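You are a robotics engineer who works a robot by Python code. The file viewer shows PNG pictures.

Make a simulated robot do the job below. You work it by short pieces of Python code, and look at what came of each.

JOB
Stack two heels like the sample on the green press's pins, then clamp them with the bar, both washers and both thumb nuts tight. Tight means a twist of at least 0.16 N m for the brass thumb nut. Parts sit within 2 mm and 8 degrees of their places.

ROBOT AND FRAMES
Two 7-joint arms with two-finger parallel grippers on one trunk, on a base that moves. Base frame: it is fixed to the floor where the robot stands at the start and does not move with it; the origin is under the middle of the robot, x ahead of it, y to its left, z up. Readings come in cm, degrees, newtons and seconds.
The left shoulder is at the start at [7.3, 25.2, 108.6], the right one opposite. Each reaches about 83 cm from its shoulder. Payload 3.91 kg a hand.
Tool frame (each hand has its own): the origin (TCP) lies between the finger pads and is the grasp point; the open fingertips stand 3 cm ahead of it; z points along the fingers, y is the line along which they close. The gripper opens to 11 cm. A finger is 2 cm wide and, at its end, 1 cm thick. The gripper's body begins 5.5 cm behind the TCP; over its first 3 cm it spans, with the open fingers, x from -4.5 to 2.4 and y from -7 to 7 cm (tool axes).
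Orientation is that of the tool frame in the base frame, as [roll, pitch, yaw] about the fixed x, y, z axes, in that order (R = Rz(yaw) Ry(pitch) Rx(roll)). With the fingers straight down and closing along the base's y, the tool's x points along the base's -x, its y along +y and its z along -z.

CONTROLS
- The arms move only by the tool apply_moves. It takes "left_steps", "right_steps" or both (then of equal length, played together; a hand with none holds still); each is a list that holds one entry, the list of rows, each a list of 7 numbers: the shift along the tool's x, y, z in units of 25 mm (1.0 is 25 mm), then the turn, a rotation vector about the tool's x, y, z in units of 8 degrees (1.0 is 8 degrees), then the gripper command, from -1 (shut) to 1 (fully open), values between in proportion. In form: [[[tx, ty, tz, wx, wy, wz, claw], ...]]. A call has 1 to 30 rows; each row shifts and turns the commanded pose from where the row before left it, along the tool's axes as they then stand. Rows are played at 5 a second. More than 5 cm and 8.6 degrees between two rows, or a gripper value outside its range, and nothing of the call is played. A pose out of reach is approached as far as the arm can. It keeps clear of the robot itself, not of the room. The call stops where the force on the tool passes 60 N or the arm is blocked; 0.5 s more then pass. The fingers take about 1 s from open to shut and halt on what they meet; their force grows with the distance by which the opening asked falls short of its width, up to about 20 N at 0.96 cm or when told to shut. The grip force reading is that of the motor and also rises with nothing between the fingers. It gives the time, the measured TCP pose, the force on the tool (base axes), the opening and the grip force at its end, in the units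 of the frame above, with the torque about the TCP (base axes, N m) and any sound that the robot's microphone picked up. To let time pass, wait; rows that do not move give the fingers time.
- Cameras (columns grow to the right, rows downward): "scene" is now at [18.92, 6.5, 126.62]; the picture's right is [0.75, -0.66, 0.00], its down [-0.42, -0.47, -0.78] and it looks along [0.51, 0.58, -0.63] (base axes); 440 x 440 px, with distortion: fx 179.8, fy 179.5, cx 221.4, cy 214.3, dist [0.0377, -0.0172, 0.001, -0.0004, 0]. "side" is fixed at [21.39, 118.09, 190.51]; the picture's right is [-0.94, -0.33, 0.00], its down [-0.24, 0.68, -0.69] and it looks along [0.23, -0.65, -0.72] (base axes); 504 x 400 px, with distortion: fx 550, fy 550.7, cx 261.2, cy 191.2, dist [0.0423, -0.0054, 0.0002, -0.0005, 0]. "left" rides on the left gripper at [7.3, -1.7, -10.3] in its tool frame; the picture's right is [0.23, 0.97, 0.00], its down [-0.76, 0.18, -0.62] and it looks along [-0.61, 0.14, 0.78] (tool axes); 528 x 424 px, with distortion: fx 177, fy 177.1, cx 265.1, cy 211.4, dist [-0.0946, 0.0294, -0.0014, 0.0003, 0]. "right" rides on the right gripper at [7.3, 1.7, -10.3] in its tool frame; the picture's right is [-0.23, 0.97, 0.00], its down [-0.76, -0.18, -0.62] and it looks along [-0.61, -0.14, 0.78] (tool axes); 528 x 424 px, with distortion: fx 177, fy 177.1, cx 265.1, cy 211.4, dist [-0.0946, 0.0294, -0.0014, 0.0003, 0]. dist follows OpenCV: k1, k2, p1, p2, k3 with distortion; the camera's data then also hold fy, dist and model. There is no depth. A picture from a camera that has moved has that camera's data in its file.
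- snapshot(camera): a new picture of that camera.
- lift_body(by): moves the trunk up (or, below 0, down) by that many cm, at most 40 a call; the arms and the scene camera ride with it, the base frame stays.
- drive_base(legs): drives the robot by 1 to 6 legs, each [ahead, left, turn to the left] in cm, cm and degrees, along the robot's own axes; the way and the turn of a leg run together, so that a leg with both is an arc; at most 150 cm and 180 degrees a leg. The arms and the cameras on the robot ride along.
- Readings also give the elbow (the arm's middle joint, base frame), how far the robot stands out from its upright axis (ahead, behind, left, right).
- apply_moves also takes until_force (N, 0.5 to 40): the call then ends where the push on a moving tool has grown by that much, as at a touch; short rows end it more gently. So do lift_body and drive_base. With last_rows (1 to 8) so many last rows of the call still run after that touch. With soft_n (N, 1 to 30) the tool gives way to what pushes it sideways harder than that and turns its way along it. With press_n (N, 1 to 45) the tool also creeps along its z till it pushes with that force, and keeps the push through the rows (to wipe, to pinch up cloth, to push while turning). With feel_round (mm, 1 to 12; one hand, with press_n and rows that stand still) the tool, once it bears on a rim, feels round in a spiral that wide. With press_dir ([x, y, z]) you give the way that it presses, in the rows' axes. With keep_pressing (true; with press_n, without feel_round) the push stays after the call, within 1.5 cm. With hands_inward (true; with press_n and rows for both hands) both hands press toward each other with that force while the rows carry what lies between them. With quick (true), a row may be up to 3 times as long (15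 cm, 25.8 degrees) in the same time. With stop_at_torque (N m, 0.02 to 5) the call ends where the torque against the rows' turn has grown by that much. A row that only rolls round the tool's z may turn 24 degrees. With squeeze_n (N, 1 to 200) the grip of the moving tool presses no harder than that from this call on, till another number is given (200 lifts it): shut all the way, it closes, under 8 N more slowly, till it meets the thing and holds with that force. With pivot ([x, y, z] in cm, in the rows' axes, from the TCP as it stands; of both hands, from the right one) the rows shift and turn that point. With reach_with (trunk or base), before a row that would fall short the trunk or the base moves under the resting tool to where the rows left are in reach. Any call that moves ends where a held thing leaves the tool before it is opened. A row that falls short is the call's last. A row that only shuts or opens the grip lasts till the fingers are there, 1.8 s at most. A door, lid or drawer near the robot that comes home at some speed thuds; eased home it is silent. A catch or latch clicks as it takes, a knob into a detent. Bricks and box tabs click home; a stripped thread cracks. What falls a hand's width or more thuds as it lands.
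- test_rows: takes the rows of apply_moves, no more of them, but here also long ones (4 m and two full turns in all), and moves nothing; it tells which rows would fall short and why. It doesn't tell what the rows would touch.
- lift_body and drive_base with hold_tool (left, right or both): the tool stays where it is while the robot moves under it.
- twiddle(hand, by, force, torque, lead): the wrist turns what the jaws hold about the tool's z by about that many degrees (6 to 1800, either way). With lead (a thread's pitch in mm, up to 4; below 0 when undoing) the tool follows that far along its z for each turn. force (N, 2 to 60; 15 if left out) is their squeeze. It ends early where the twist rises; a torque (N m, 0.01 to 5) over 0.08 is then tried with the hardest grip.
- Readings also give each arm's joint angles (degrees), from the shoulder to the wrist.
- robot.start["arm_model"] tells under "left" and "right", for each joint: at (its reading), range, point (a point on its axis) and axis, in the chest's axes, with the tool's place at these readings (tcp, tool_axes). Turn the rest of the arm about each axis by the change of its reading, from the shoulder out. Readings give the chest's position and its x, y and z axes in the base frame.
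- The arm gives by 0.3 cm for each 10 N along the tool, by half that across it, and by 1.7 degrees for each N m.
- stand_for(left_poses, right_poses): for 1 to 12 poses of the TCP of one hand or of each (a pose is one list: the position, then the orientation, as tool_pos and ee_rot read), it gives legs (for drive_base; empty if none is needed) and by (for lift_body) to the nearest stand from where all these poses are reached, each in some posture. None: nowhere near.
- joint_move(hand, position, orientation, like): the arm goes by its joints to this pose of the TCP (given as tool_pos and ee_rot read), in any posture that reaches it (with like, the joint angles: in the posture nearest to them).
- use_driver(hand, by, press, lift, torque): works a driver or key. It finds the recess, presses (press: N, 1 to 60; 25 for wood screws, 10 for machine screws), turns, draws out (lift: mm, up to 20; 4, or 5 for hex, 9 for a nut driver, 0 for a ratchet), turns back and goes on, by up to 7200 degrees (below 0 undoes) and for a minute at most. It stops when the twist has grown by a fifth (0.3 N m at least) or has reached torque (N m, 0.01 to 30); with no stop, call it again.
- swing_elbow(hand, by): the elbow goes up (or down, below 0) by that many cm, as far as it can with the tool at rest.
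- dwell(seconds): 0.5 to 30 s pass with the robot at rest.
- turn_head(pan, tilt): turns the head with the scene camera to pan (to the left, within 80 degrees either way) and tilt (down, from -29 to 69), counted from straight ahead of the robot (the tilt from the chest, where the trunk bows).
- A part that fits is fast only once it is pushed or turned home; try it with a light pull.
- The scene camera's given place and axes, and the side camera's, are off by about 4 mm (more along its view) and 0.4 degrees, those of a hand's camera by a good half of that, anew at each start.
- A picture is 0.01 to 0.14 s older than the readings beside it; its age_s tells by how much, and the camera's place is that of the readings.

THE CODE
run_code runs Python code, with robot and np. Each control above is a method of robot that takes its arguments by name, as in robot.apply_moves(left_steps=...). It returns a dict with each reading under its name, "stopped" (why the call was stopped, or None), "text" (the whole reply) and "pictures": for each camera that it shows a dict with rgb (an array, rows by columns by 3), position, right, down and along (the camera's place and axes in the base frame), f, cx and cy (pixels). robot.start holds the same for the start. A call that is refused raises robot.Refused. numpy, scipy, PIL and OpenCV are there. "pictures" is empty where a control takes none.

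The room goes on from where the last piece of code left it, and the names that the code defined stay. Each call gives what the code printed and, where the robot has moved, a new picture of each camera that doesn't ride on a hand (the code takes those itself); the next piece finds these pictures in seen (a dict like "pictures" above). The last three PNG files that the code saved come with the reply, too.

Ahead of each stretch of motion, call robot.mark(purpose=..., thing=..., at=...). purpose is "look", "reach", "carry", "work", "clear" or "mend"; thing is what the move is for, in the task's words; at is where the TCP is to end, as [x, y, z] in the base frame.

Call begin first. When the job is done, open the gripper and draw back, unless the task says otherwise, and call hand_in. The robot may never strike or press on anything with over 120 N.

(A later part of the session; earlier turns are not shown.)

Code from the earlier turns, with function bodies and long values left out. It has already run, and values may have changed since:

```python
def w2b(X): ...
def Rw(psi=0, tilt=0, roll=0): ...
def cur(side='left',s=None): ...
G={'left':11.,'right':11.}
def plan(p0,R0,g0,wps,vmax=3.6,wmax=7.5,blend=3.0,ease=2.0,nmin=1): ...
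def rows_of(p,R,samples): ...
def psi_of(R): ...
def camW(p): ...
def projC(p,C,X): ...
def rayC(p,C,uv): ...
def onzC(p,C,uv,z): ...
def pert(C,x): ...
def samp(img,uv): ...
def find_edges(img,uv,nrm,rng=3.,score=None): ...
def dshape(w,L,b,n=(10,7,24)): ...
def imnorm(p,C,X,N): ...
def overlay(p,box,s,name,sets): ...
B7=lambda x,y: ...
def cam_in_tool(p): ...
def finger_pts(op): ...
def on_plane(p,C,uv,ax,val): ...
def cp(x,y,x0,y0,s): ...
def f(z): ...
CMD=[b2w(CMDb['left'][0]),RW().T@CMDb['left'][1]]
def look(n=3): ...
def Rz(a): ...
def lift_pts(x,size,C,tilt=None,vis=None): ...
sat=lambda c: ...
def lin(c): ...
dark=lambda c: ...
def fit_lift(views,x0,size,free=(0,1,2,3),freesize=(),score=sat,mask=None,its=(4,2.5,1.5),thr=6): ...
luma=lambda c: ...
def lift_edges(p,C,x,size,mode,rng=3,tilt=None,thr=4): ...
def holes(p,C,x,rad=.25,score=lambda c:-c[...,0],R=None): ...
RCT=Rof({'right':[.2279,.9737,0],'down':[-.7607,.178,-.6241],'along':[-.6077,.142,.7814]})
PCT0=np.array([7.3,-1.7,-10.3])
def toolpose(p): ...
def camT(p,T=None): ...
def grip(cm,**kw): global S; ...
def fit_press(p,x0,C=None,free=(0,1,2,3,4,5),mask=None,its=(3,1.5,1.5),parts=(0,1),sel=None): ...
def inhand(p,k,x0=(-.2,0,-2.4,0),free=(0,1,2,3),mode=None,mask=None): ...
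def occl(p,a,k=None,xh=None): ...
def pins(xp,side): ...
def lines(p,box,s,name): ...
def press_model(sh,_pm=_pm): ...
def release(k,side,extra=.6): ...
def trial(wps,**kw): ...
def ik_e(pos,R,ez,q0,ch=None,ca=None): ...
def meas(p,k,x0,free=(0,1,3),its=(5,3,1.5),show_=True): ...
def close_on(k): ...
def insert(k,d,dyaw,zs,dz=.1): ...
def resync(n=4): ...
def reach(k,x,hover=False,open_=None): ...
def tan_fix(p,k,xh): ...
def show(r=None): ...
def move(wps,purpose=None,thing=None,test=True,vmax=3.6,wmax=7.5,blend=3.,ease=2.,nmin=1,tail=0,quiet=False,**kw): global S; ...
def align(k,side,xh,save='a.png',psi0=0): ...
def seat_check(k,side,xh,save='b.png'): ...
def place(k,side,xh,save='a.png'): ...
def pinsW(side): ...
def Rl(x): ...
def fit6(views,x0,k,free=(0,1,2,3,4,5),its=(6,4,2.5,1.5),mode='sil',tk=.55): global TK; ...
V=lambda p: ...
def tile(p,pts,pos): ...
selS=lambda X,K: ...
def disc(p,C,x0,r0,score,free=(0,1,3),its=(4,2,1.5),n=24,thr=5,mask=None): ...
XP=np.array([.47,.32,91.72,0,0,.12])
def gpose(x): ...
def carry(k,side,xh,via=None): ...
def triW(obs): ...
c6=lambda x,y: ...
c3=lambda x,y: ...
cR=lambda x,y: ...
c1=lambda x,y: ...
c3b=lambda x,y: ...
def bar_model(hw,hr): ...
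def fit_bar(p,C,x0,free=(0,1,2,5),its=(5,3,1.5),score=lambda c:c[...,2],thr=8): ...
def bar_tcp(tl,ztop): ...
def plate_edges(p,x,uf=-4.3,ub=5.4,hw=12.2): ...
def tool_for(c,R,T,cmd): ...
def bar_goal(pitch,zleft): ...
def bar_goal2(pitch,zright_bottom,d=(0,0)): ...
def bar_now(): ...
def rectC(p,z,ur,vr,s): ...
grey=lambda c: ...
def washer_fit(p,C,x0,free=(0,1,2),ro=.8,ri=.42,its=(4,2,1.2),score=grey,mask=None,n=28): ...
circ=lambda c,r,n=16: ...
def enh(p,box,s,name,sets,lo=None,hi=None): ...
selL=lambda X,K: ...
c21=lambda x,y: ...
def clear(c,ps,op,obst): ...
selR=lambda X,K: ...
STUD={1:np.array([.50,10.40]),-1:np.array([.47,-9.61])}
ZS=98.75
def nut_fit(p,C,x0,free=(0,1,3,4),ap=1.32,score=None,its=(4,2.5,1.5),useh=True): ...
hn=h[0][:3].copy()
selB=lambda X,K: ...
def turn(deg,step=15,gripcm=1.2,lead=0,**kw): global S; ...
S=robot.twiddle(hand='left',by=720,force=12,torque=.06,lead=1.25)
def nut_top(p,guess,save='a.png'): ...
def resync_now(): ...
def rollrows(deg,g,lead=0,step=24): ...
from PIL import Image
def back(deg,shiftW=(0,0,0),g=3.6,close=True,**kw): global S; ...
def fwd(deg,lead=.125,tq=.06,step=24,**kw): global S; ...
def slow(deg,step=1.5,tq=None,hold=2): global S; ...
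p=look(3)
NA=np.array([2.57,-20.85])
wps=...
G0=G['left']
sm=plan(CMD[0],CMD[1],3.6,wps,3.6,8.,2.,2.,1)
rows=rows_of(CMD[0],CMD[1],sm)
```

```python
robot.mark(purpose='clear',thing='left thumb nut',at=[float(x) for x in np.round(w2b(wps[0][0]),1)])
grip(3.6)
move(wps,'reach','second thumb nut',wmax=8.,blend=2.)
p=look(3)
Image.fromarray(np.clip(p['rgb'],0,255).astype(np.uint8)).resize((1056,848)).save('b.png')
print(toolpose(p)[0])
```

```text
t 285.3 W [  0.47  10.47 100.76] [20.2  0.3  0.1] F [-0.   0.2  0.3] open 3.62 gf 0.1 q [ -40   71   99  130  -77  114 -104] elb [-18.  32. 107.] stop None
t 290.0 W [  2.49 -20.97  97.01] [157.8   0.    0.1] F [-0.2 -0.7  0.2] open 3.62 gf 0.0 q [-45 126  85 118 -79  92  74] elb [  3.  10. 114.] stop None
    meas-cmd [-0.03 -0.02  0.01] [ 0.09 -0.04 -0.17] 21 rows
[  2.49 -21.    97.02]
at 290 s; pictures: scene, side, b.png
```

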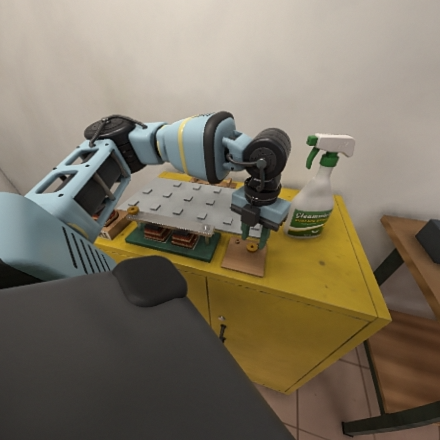

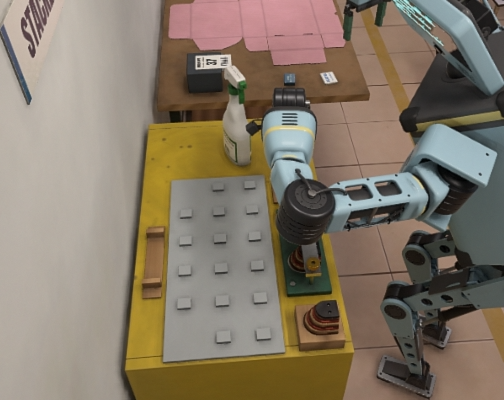

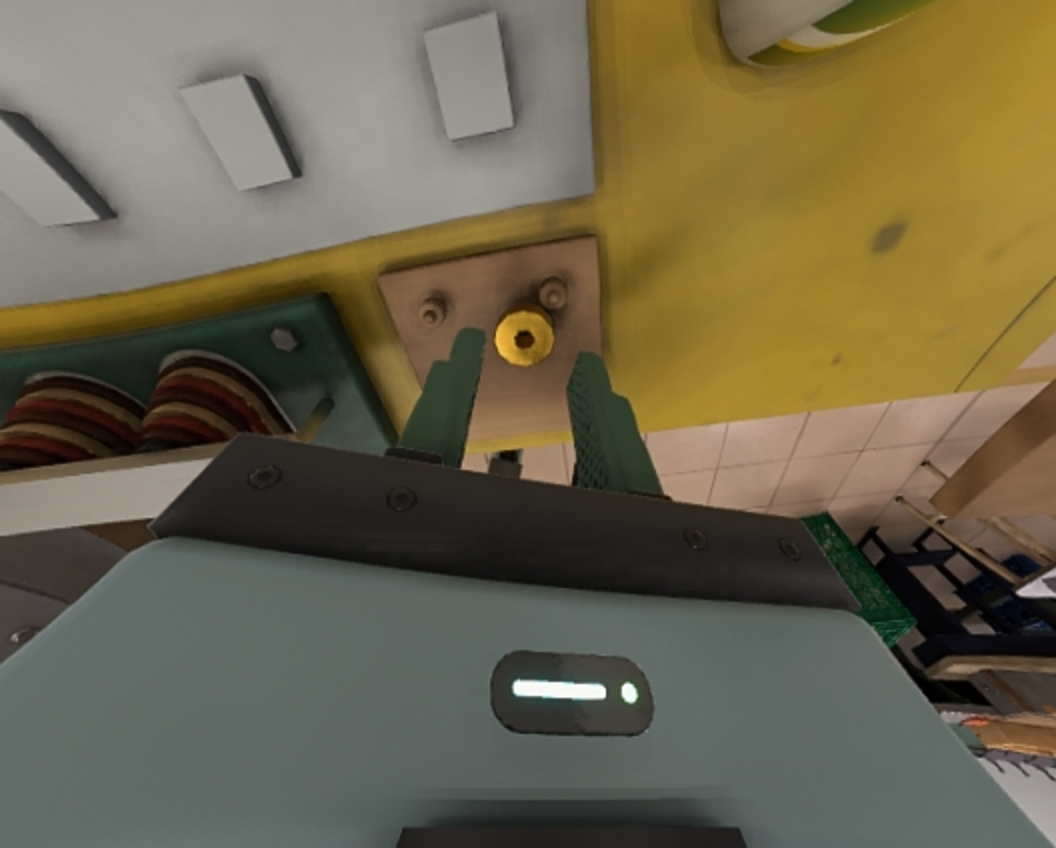

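```python
C=camT(p); tp,Rt=toolpose(p)
h=disc(p,C,np.r_[NA,92.39],.42,lambda c:-luma(c),its=(5,2.5,1.5)); print('hole',h[:3])
nf=nut_fit(p,C,np.r_[h[0][:3],8.]); print('nut',nf[:3])
print('tool',tp,psi_of(Rt))
enh(p,(210,120,310,205),10,'a.png',[(h[3],(0,0,255)),(nf[3],(255,0,0))],0,255)
for uv in [(276,147),(215.5,158.5)]:
    print([np.round(onzC(p,C,np.array([uv],float),z),2) for z in (92.4,93)])
```

```text
hole (array([  2.65, -20.85,  92.39,   0.45]), np.float64(0.10271607209868826), np.int64(24))
nut (array([  2.66, -20.85,  92.39,   7.25,   1.29]), np.float64(0.08320037522233635), np.int64(36))
tool [  2.49 -21.    97.02] (np.float64(157.8727791013133), np.float64(0.08126673276779046), np.float64(0.014559856676982083))
[array([[  4.48, -22.36,  92.4 ]]), array([[  4.68, -22.36,  93.  ]])]
[array([[  4.33, -17.05,  92.4 ]]), array([[  4.54, -17.26,  93.  ]])]
at 290 s; pictures: a.png
```

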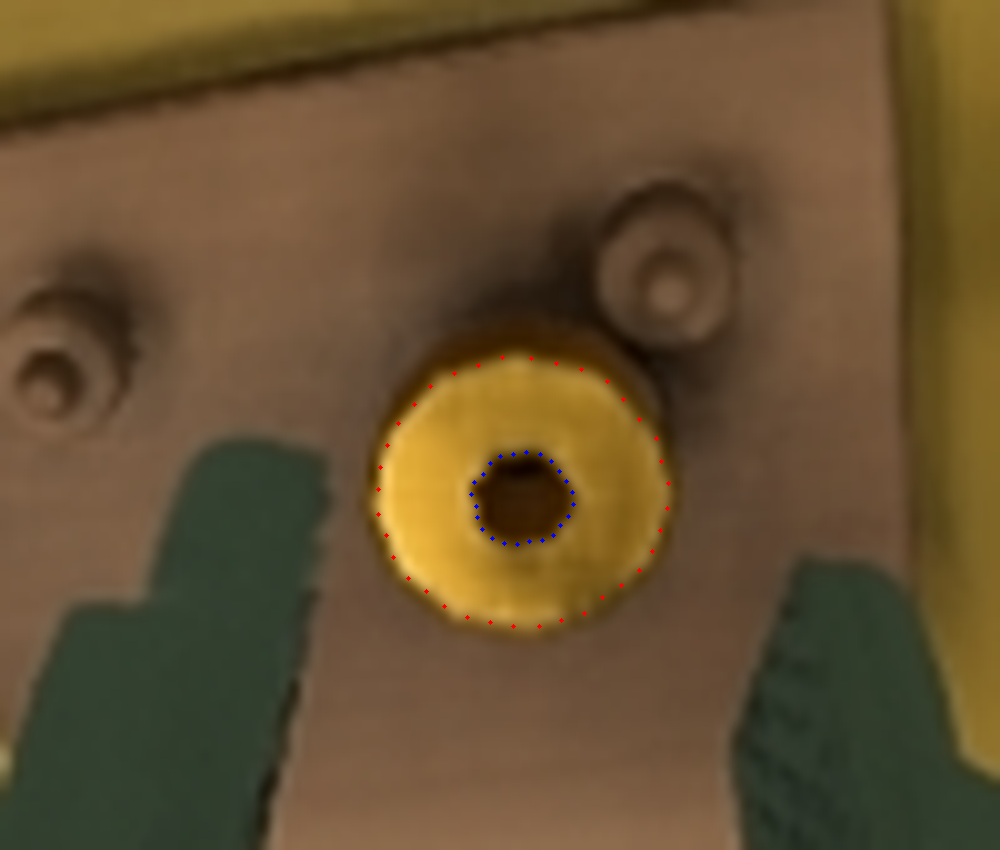

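```python
tg=np.r_[CMD[0][:2]+(np.array([2.63,-20.85])-tp[:2]),94.08]
move([(np.r_[tg[:2],96.],Rw(157.5),3.6),(tg,Rw(157.5),3.6)],'reach','second thumb nut',vmax=1.2,blend=.5)
p0=look(2); C=camT(p0); h0=disc(p0,C,np.r_[2.63,-20.85,92.39],.42,lambda c:-luma(c),its=(5,2.5,1.5)); t0,R0=toolpose(p0)
print('hole',h0[0],'tool',t0)
if np.linalg.norm(h0[0][:2]-t0[:2])<.15 and abs(S['left_contact_force'][2])<3:
    grip(1.2)
    p=look(3); C=camT(p); h=disc(p,C,h0[0][:3],.42,lambda c:-luma(c),its=(5,2.5,1.5)); t1,R1=toolpose(p)
    print('hole',h[0],'tool',t1,'in hand',R1.T@(h[0][:3]-t1))
    enh(p,(200,120,330,215),8,'a.png',[(h[3],(0,0,255))],0,255)
```

```text
t 291.3 W [  2.72 -20.7   94.04] [157.8   0.    0.1] F [-0.6  0.4  0.6] open 3.62 gf 0.1 q [-47 126  84 119 -82  90  74] elb [  3.  10. 113.] stop None
    meas-cmd [ 0.06  0.11 -0.04] [ 0.09 -0.04  0.33] 5 rows
hole [  2.61 -20.91  92.39   0.45] tool [  2.69 -20.79  94.06]
at 291 s; pictures: scene, side
```

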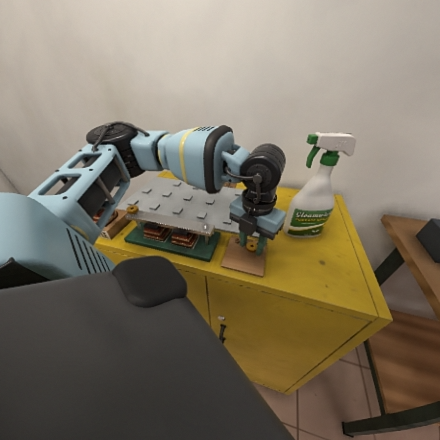

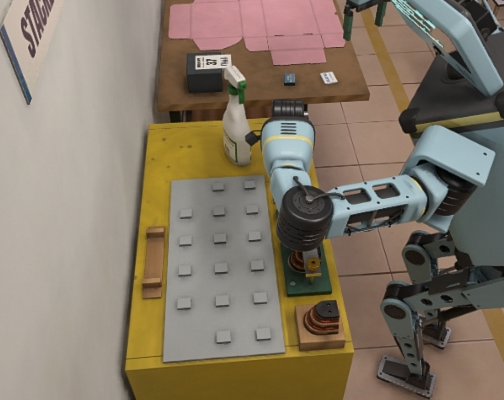

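```python
grip(1.2)
p=look(3); C=camT(p); h=disc(p,C,np.r_[2.68,-20.8,92.39],.42,lambda c:-luma(c),its=(5,2.5,1.5)); t1,R1=toolpose(p)
hnA=R1.T@(h[0][:3]-t1)
print('hole',h[0],'tool',t1,'in hand',hnA, 'earlier nut',hn)
nf=nut_fit(p,C,np.r_[h[0][:3],8.]); print('nut',nf[:3])
enh(p,(200,120,330,215),8,'a.png',[(h[3],(0,0,255)),(nf[3],(255,0,0))],0,255)
for psi in (200,215):
    tgt=np.r_[STUD[-1]-[.05,.1],102.35]
    wps=[(np.r_[CMD[0][:2],99.],Rw(158),1.2),(np.array([2.,-17.,103.2]),Rw(175),1.2),(np.r_[tgt[:2],103.2],Rw(psi),1.2),(tgt,Rw(psi),1.2)]
    sm=plan(CMD[0],CMD[1],1.2,wps,3.6,8.,1.5,2.,1); rows=rows_of(CMD[0],CMD[1],sm)
    print(len(rows),robot.test_rows(left_steps=[rows])['text'])
for s in sm: print(np.round(s[0],1),np.round(psi_of(s[1])[0]))
print([l for l in S['text'].split('\n') if 'allow' in l])
```

```text
t 291.9 W [  2.72 -20.7   94.04] [157.8   0.    0.1] F [-0.6 -0.5  0. ] open 2.61 gf 19.9 q [-47 126  84 119 -82  90  74] elb [  3.  10. 113.] stop None
hole [  2.68 -20.79  92.39   0.46] tool [  2.69 -20.79  94.06] in hand [-0.02  0.01  1.67] earlier nut [-0.04  0.02 -1.74]
nut (array([  2.69, -20.79,  92.39,   6.92,   1.29]), np.float64(0.15127022490946745), np.int64(36))
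9 every row is in reach
11 every row is in reach
[  2.7 -20.8  94.9] 158.0
[  2.7 -20.8  97.6] 158.0
[  2.5 -19.8 100.2] 163.0
[  2.2 -18.  102.1] 170.0
[  1.9 -16.4 103.1] 178.0
[  1.6 -15.  103.2] -174.0
[  1.3 -13.6 103.2] -166.0
[  1.  -12.2 103.2] -159.0
[  0.7 -10.8 103.2] -151.0
[  0.4  -9.8 103.1] -145.0
[  0.4  -9.7 102.4] -145.0
["left joints allow a turn about the tool's z of: [240.0, -100.0]"]
at 292 s; pictures: scene, side, a.png
```

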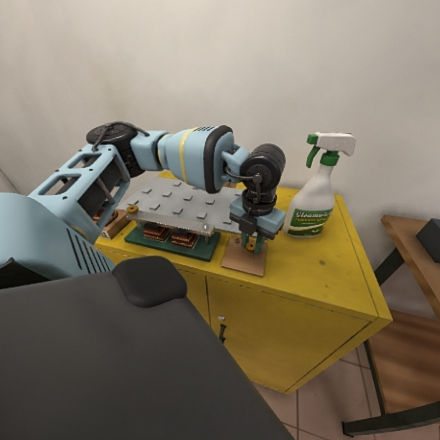

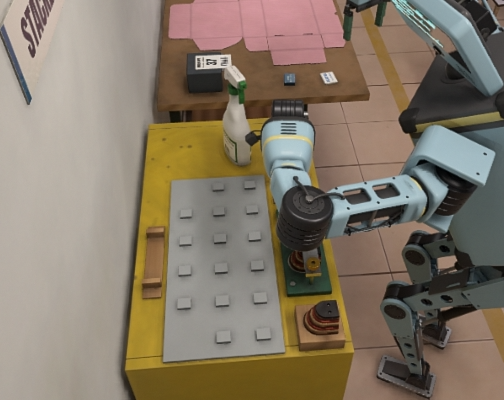

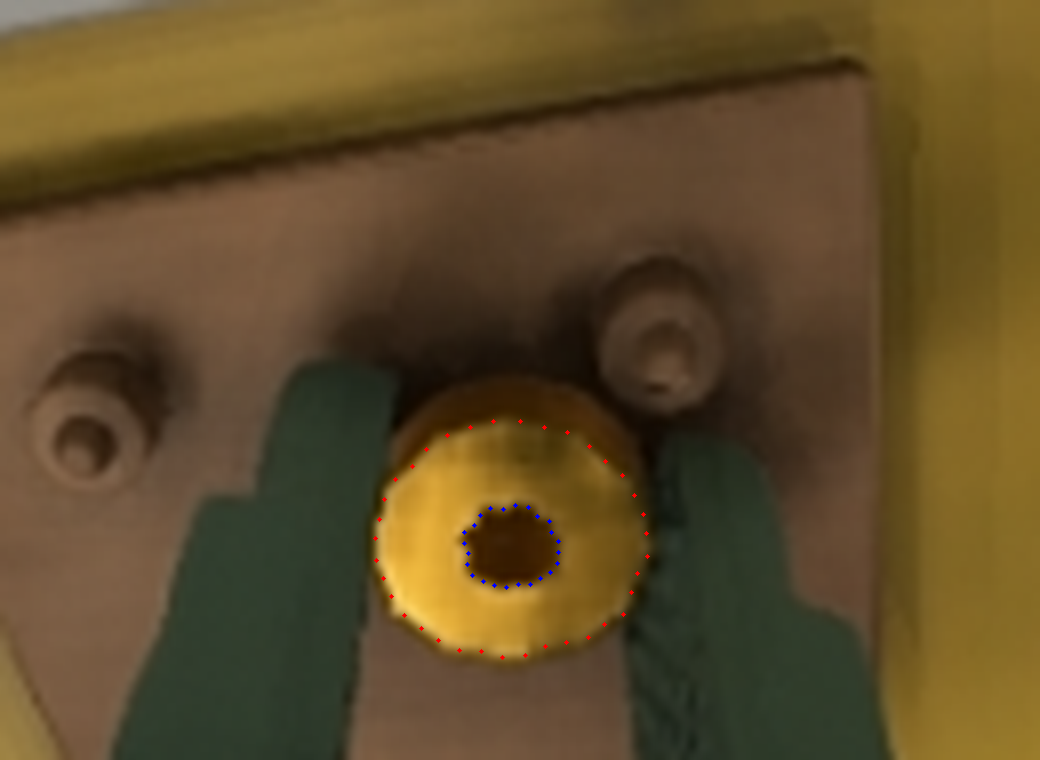

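```python
move(wps,'carry','second thumb nut',vmax=3.,wmax=8.,blend=1.5)
p=look(3); tp,Rt=toolpose(p); print('tool',tp,psi_of(Rt),'cam-only',camW(p)[0]-(camW(p)[1].T@RCT)@PCT0)
C=camT(p); h=disc(p,C,tp+Rt@hnA,.42,lambda c:-luma(c),its=(5,2.5,1.5)); print('in hand',Rt.T@(h[0][:3]-tp))
Image.fromarray(np.clip(p['rgb'],0,255).astype(np.uint8)).resize((1056,848)).save('b.png')
enh(p,(200,120,330,215),8,'a.png',[(h[3],(0,0,255)),(projC(p,C,np.array([np.r_[STUD[-1],ZS],np.r_[STUD[-1],97.6]])),(255,0,0))],0,255)
```

```text
t 294.8 W [  0.38  -9.69 102.39] [-145.1    0.4    0.3] F [ 0.2  0.1 -0.2] open 2.61 gf 20.7 q [-30 107  84 129 -70 101 125] elb [ -2.  20. 115.] stop None
    meas-cmd [-0.04  0.02  0.04] [ 0.29 -0.41 -0.07] 12 rows
tool [  0.37  -9.72 102.41] (np.float64(-145.0934130308009), np.float64(0.281517669244506), np.float64(0.22013429640639387)) cam-only [  0.29  -9.77 102.5 ]
in hand [-0.02  0.01  1.67]
at 295 s; pictures: scene, side, b.png, a.png
```

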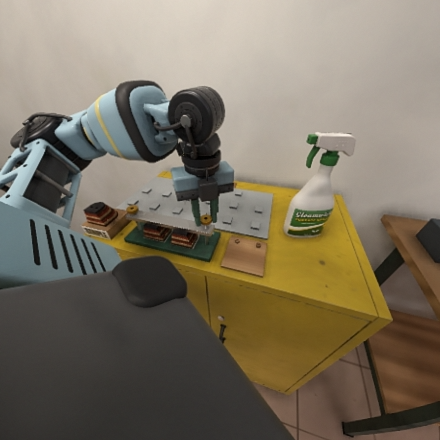

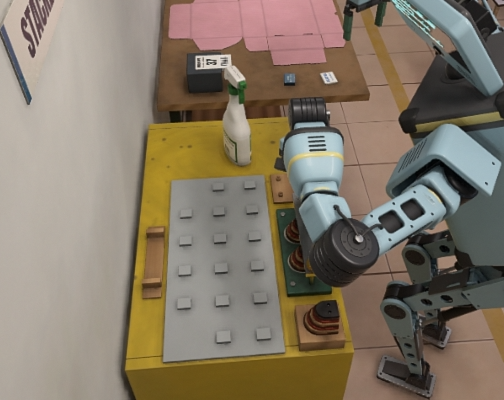

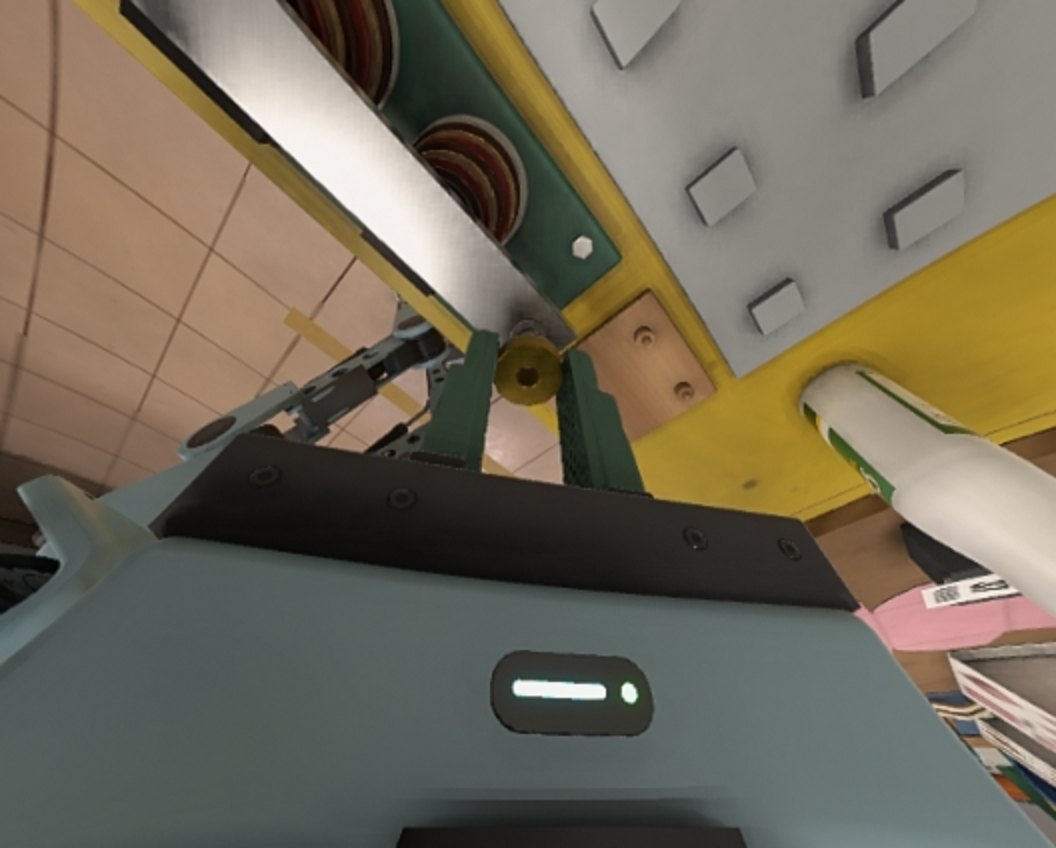

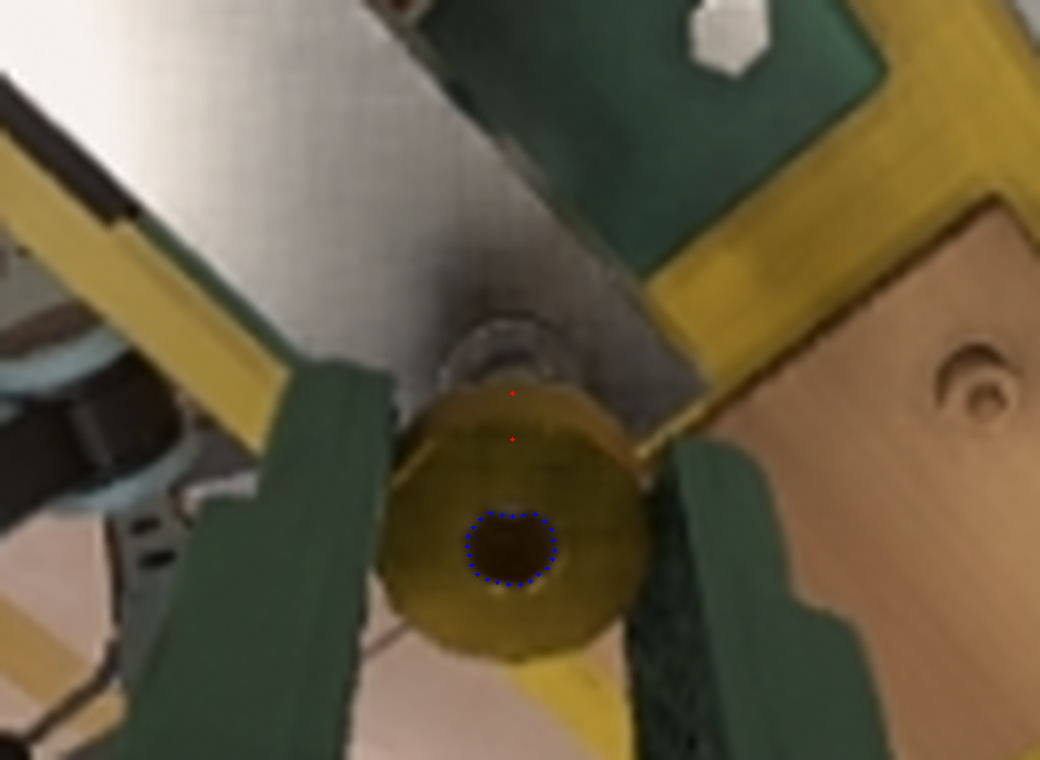

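```python
print(XP)
for parts in [(0,),(0,1)]:
    for free in [(0,1),(0,1,2)]:
        try:
            r=fit_press(p,XP,mask=occl,parts=parts,free=free,sel=lambda X,K:(X[:,0]>2.5))
            print(parts,free,np.round(r[0]-XP,3),r[1:3])
        except Exception as e: print(e)
overlay_pts=r[3]
enh(p,(150,0,350,215),5,'a.png',[(r[3],(255,0,0))],0,255)
# washer rim
a=np.radians(np.arange(-25,100,8.)); 
for rr in (.8,.85,.9):
    uv=projC(p,C,np.c_[STUD[-1][0]+rr*np.cos(a),STUD[-1][1]+rr*np.sin(a),0*a+97.65])
    if rr==.85: enh(p,(245,150,285,180),24,'c.png',[(uv,(255,0,0))],0,160)
```

```text
[ 0.47  0.32 91.72  0.    0.    0.12]
(0,) (0, 1) [-0.01  0.19  0.    0.    0.    0.  ] (np.float64(0.05101145282592694), np.int64(22))
(0,) (0, 1, 2) [-0.01  0.19 -0.    0.    0.    0.  ] (np.float64(0.050314001614861714), np.int64(22))
(0, 1) (0, 1) [-0.01  0.19  0.    0.    0.    0.  ] (np.float64(0.14835273750641964), np.int64(38))
(0, 1) (0, 1, 2) [-0.01  0.18  0.09  0.    0.    0.  ] (np.float64(0.14949016375774454), np.int64(38))
at 295 s; pictures: a.png, c.png
```

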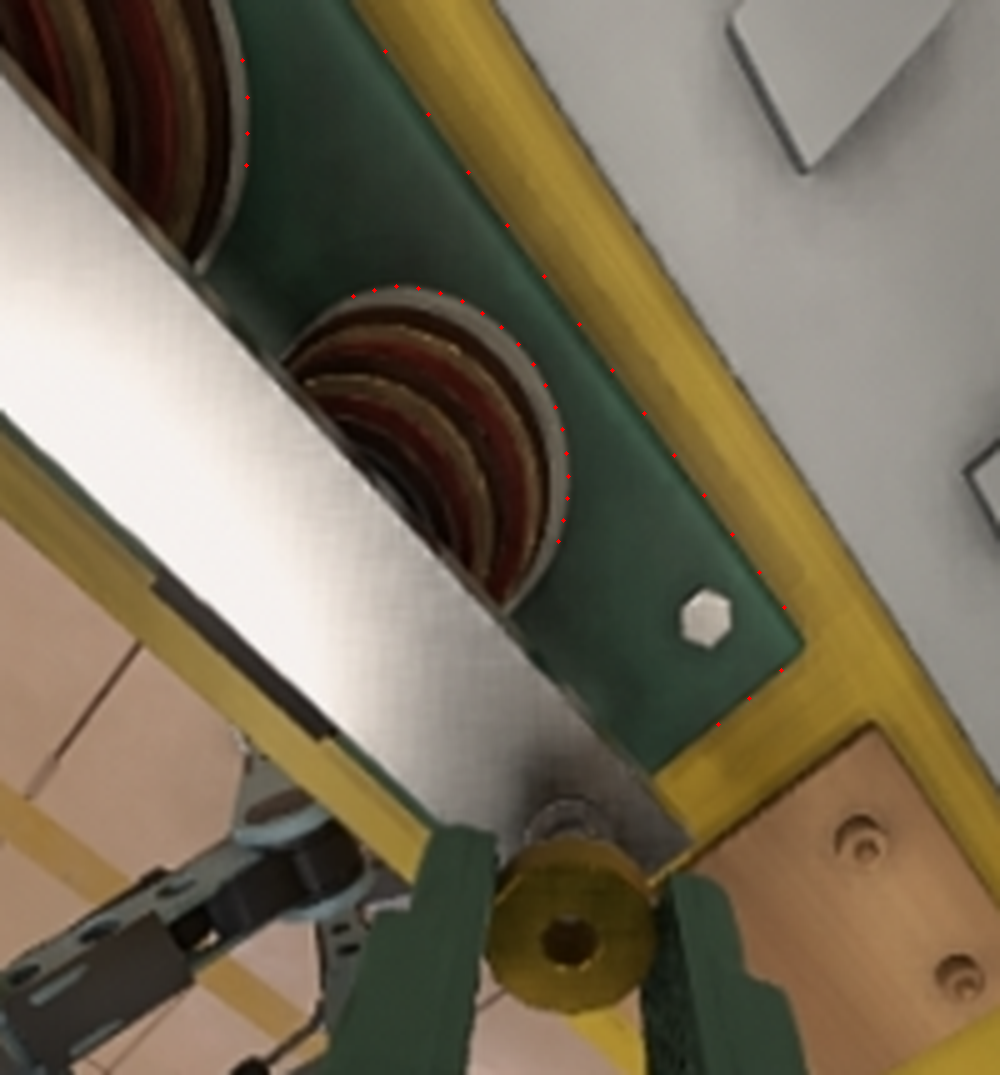

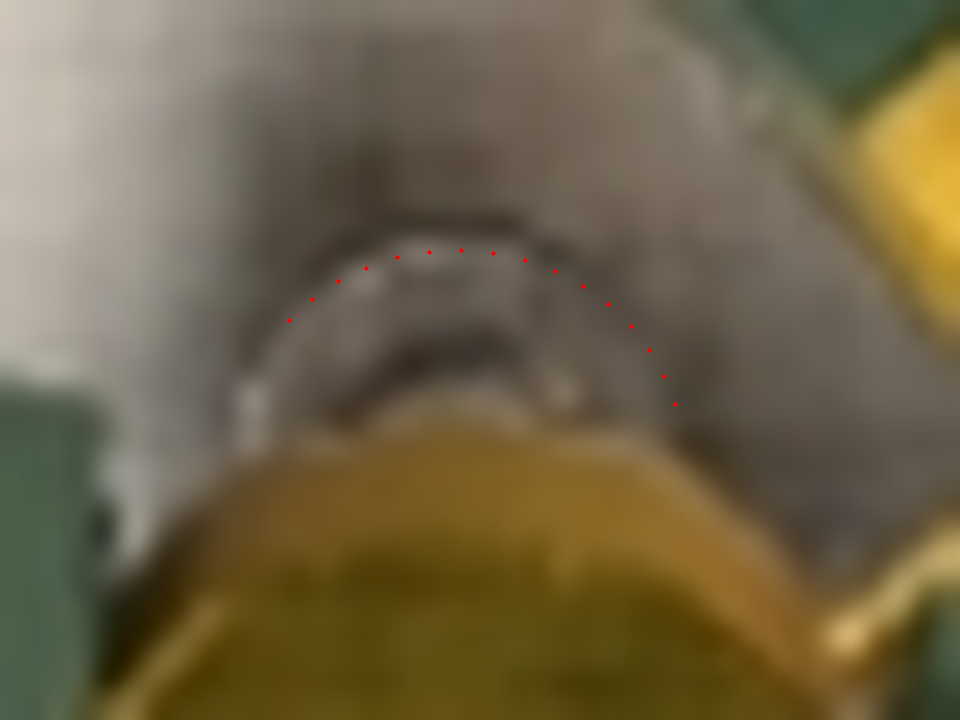

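```python
xy=CMD[0][:2]+(np.array([.47,-9.56])-tp[:2])
move([(np.r_[xy,102.05],Rw(215),1.2),(np.r_[xy,101.25],Rw(215),1.2)],'carry','second thumb nut',vmax=.16,blend=.05,ease=1,until_force=5,soft_n=1.5)
p=look(3); tp,Rt=toolpose(p); print('tool',tp,psi_of(Rt))
C=camT(p); h=disc(p,C,tp+Rt@hnA,.42,lambda c:-luma(c),its=(5,2.5,1.5)); print('in hand',Rt.T@(h[0][:3]-tp))
print(nut_top(p,np.r_[STUD[-1],tp[2]-1.67],'a.png'))
```

```text
t 296.7 W [  0.48  -9.45 101.34] [-145.1    0.4    0.3] F [0.  1.1 2.8] open 2.5 gf 19.8 q [-31 107  83 130 -71 100 125] elb [ -2.  20. 114.] stop None
    meas-cmd [-0.05  0.1   0.09] [ 0.29 -0.41 -0.07] 9 rows
tool [  0.46  -9.58 101.37] (np.float64(-145.0320835709336), np.float64(0.2766927554859512), np.float64(0.2251466656667658))
in hand [ 0.07 -0.    1.67]
(array([ 0.46, -9.6 , 99.54]), np.float64(0.4245780819926485), np.float64(0.09171798001941231))
at 297 s; pictures: scene, side, a.png
```

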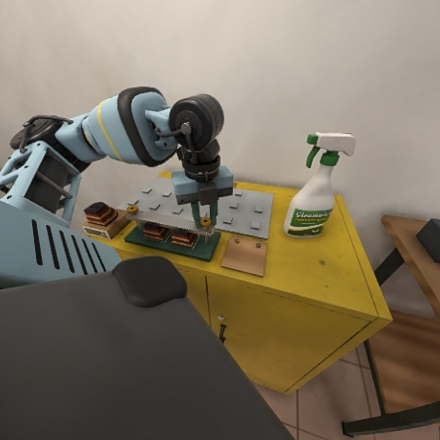

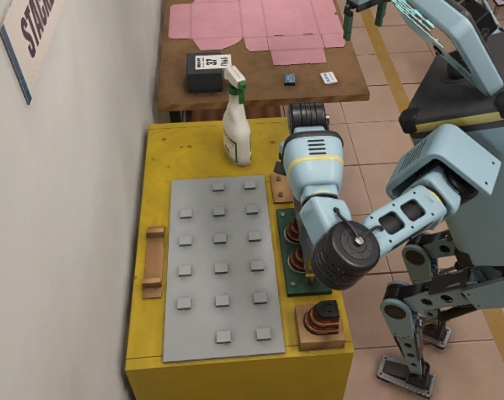

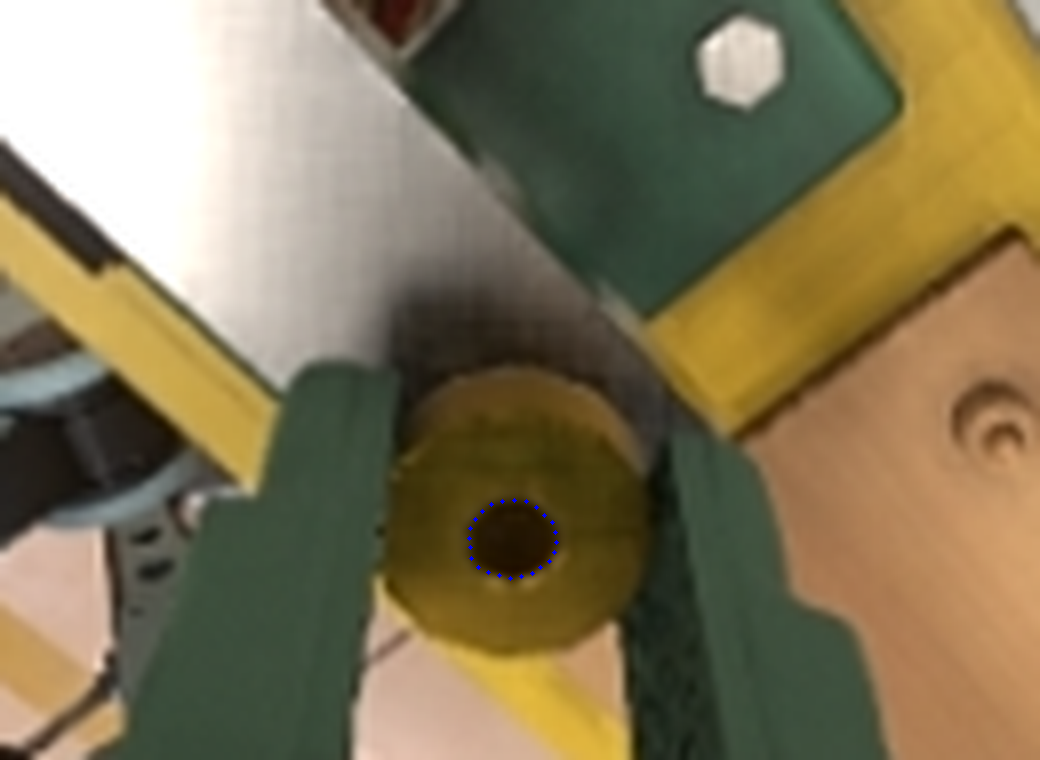

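```python
robot.mark(purpose='work',thing='right thumb nut',at=[float(x) for x in np.round(w2b([.47,-9.6,100.9]),1)])
print(robot.test_rows(left_steps=[rollrows(285,1.2,0,15)])['text'])
turn(285,15,press_n=4,stop_at_torque=.14)
p=look(3); tp,Rt=toolpose(p); print('tool',tp,psi_of(Rt))
print(nut_top(p,np.r_[STUD[-1],tp[2]-1.7],'a.png'))
```

```text
every row is in reach
t 301.0 W [  0.57  -9.58 101.26] [-70.2   0.1  -0.1] F [0.4 1.2 4.9] open 2.5 gf 20.1 q [ -27  107   78  130  -71   99 -161] elb [ -3.  21. 115.] stop None
    torque [-0.02, 0.04, 0.03]
tool [  0.5   -9.63 101.32] (np.float64(-70.27842796609892), np.float64(0.0772473227770905), np.float64(-0.022162914877900994))
(array([ 0.51, -9.59, 99.59]), np.float64(0.4131160440470473), np.float64(0.08544583951330026))
at 301 s; pictures: scene, side, a.png
```

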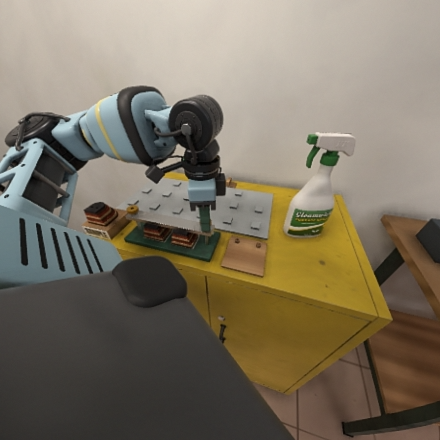

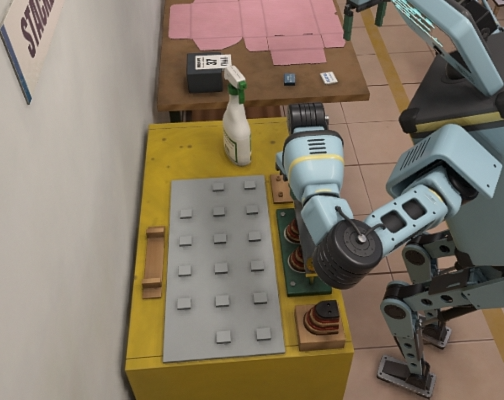

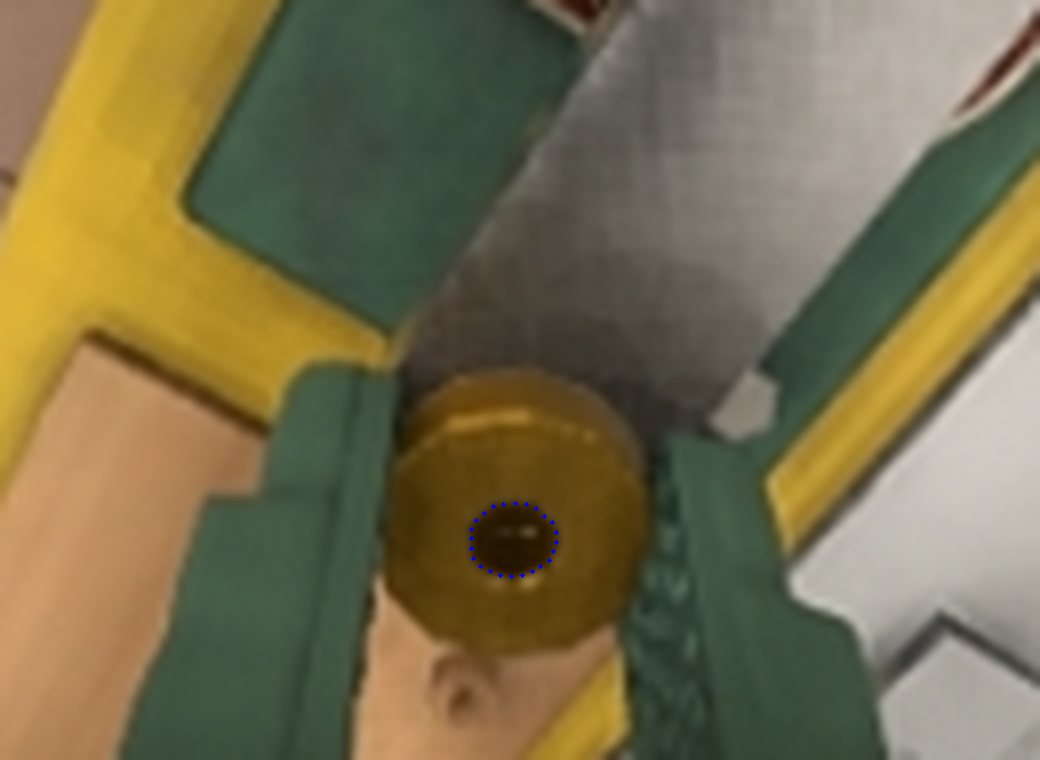

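```python
z=99.59; tot=285
for k in range(3):
    back(300,(0,0,.06) if k==0 else (0,0,0))
    if S['stopped']: break
    fwd(300,tq=.11)
    z-=.104; tot+=300
    p=look(3); print('  nut top',nut_top(p,np.r_[STUD[-1],z],'b.png'),'tool z',toolpose(p)[0])
    if S['stopped'] or abs(S['left_contact_force'][2])>4.5: break
print(tot)
```

```text
t 305.3 W [  0.43  -9.55 101.07] [-129.8    0.1    0.2] F [-0.7  0.3  0.6] open 2.71 gf 19.9 q [-12 108  61 130 -69  94 138] elb [ -4.  21. 117.] stop None
    torque [0.01, -0.02, 0.03]
t 308.4 W [  0.52  -9.53 101.05] [-70.    0.   -0.1] F [-0.2 -0.1  1. ] open 2.67 gf 19.8 q [ -26  107   76  130  -71   98 -161] elb [ -3.  21. 115.] stop None
    torque [0.02, -0.03, 0.05]
  nut top (array([ 0.55, -9.56, 99.47]), np.float64(0.4160725464631669), np.float64(0.06259565909107465)) tool z [  0.52  -9.56 101.13]
t 312.3 W [  0.51  -9.5  101.  ] [-129.7   -0.1    0.3] F [-1.1  1.  -0.7] open 2.71 gf 20.1 q [-12 108  61 130 -69  94 138] elb [ -4.  21. 117.] stop None
    torque [0.01, -0.01, 0.06]
t 315.5 W [  0.55  -9.61 100.91] [-70.    0.1   0.3] F [-0.9  1.5 -0.7] open 2.68 gf 20.3 q [ -28  107   78  130  -72   98 -161] elb [ -3.  20. 115.] stop None
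    torque [0.05, 0.04, 0.01]
  nut top (array([ 0.53, -9.57, 99.53]), np.float64(0.42404240175386493), np.float64(0.06762129874769925)) tool z [  0.52  -9.62 101.02]
t 319.4 W [  0.56  -9.59 100.92] [-129.9    0.2    0.2] F [-1.8  1.8  0.1] open 2.56 gf 19.6 q [-11 108  60 130 -69  93 138] elb [ -4.  21. 117.] stop None
    torque [0.05, 0.07, 0.0]
t 322.5 W [  0.46  -9.49 100.9 ] [-70.3   0.2  -0. ] F [0.5 1.  0.3] open 2.55 gf 20.5 q [ -26  106   77  130  -71   98 -161] elb [ -3.  21. 115.] stop None
    torque [-0.05, -0.01, 0.06]
  nut top (array([ 0.51, -9.58, 99.36]), np.float64(0.42454058193889094), np.float64(0.08357277746883891)) tool z [  0.47  -9.55 100.92]
1185
at 322 s; pictures: scene, side, b.png
```

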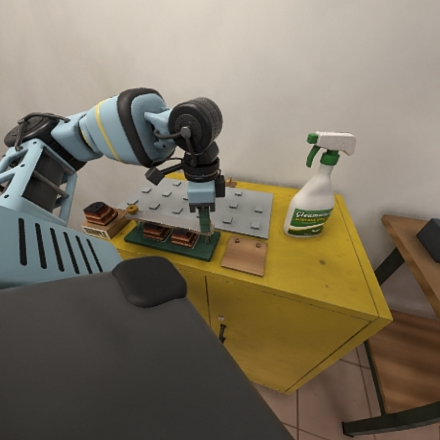

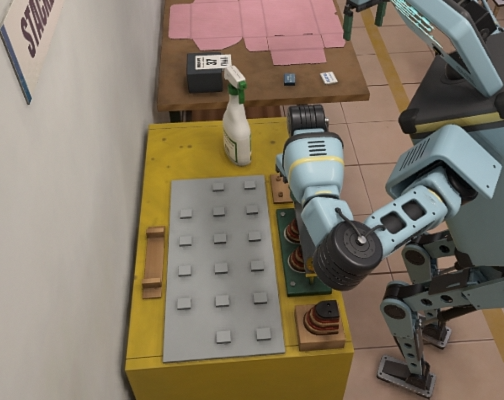

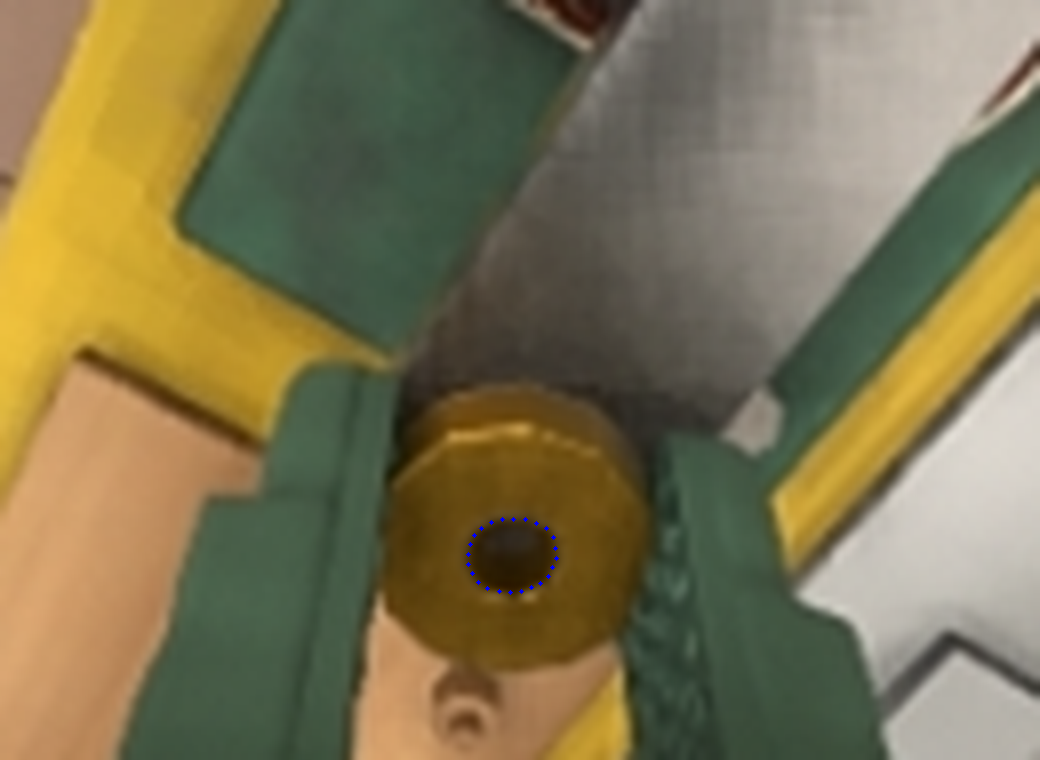

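```python
back(300,(0,0,.05))
fwd(300,tq=.12,step=12)
p=look(3); print('  nut top',nut_top(p,np.r_[STUD[-1],99.22],'b.png'),'tool z',toolpose(p)[0])
```

```text
t 326.4 W [  0.47  -9.52 100.91] [-129.8    0.5    0.3] F [-0.4  0.6  0.1] open 2.71 gf 20.8 q [-12 108  61 130 -70  94 138] elb [ -4.  21. 117.] stop None
    torque [0.04, 0.03, 0.05]
t 331.2 W [  0.49  -9.53 100.66] [-11.    0.2   0.1] F [-0.1  0.   0.4] open 2.66 gf 19.7 q [ -22  107   72  130  -71   97 -102] elb [ -3.  21. 115.] stop stopped in row 22 (left hand): the torque grew by the amount asked; the commanded pose is now the measured one
    ['stopped in row 22 (left hand): the torque grew by the amount asked; the commanded pose is now the measured one']
    torque [0.01, -0.04, -0.01]
  nut top (array([ 0.47, -9.55, 99.24]), np.float64(0.42291282733604374), np.float64(0.03974276369367896)) tool z [  0.49  -9.57 100.73]
at 331 s; pictures: scene, side, b.png
```

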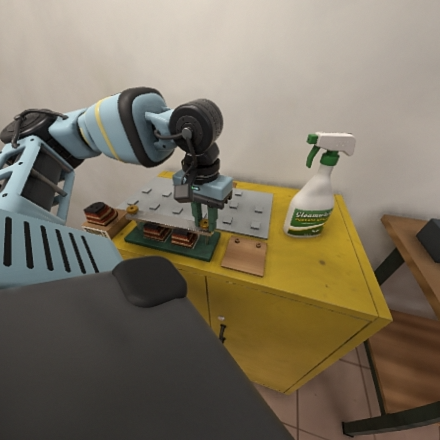

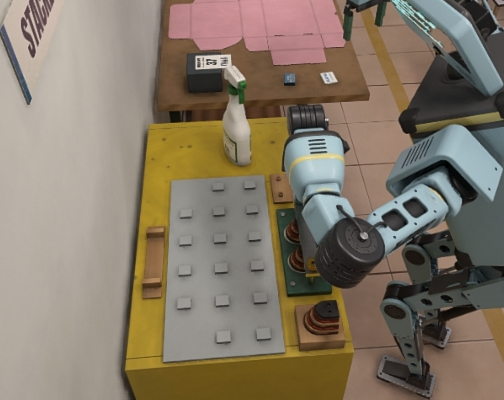

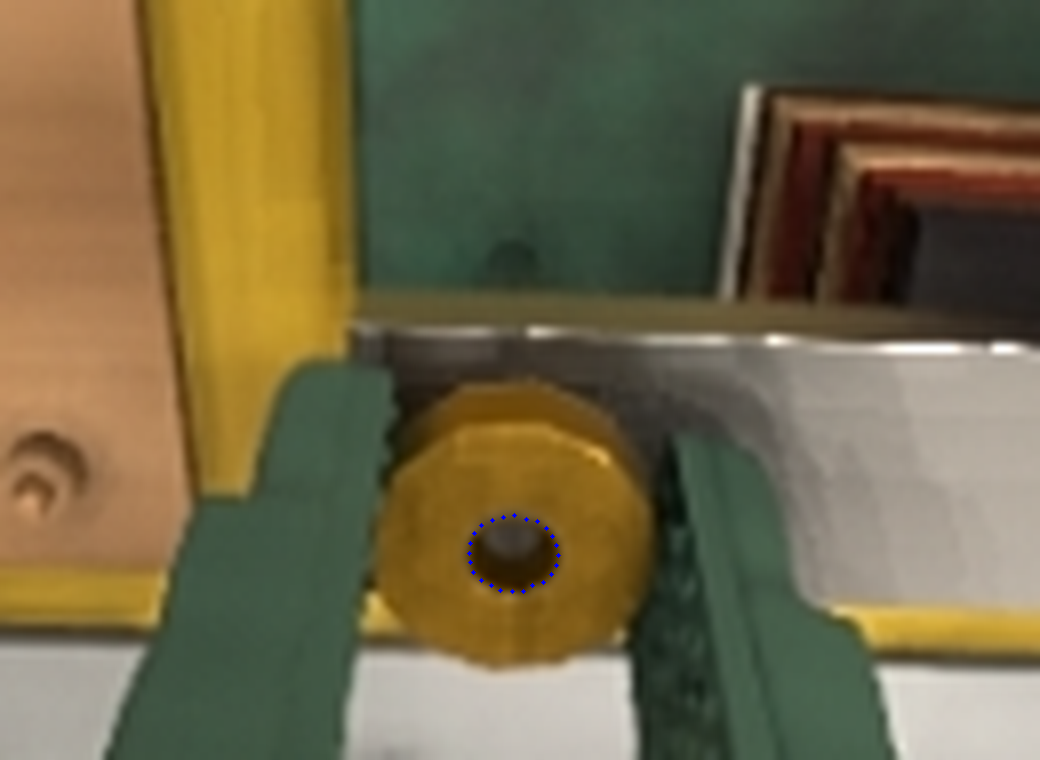

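```python
slow(16,2,tq=.30)
```

```text
t 334.0 W [  0.47  -9.52 100.66] [-26.8   0.2  -0. ] F [-0.8  0.4 -0.6] open 2.7 gf 19.7 q [ -22  107   71  130  -71   96 -118] elb [ -3.  21. 115.] stop None
    torque [0.02, 0.01, 0.15] {'left_mean force': [-0.28, 0.34, -0.2], 'right_mean force': [0.02, 0.09, -0.4]}
at 334 s; pictures: scene, side
```

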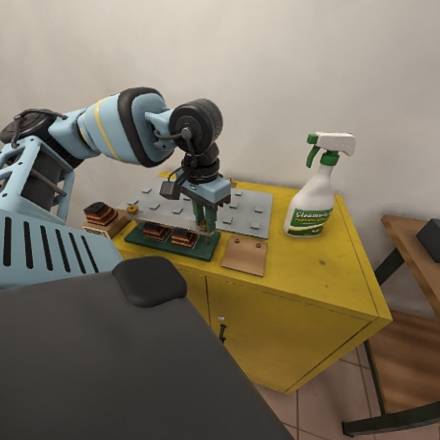

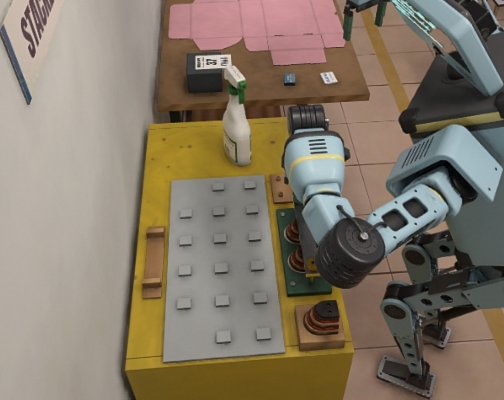

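```python
p1=look(2)
slow(20,2,tq=.16)
p=look(3); print('  nut top',nut_top(p,np.r_[STUD[-1],99.22],'b.png'))
print(nut_top(p1,np.r_[STUD[-1],99.22],'a.png'))
```

```text
t 336.5 W [  0.49  -9.51 100.68] [-46.8   0.1  -0.2] F [-0.8 -0.3  0.1] open 2.55 gf 19.9 q [ -23  107   74  130  -71   97 -138] elb [ -3.  21. 115.] stop None
    torque [0.05, 0.0, 0.07] {'left_mean force': [-0.52, 0.05, -0.04], 'right_mean force': [0.13, -0.46, 0.08]}
  nut top (array([ 0.5 , -9.57, 99.16]), np.float64(0.41942337723284956), np.float64(0.09220832317944513))
(array([ 0.49, -9.53, 99.28]), np.float64(0.4204806031585089), np.float64(0.06707970612842867))
at 337 s; pictures: scene, side, b.png, a.png
```

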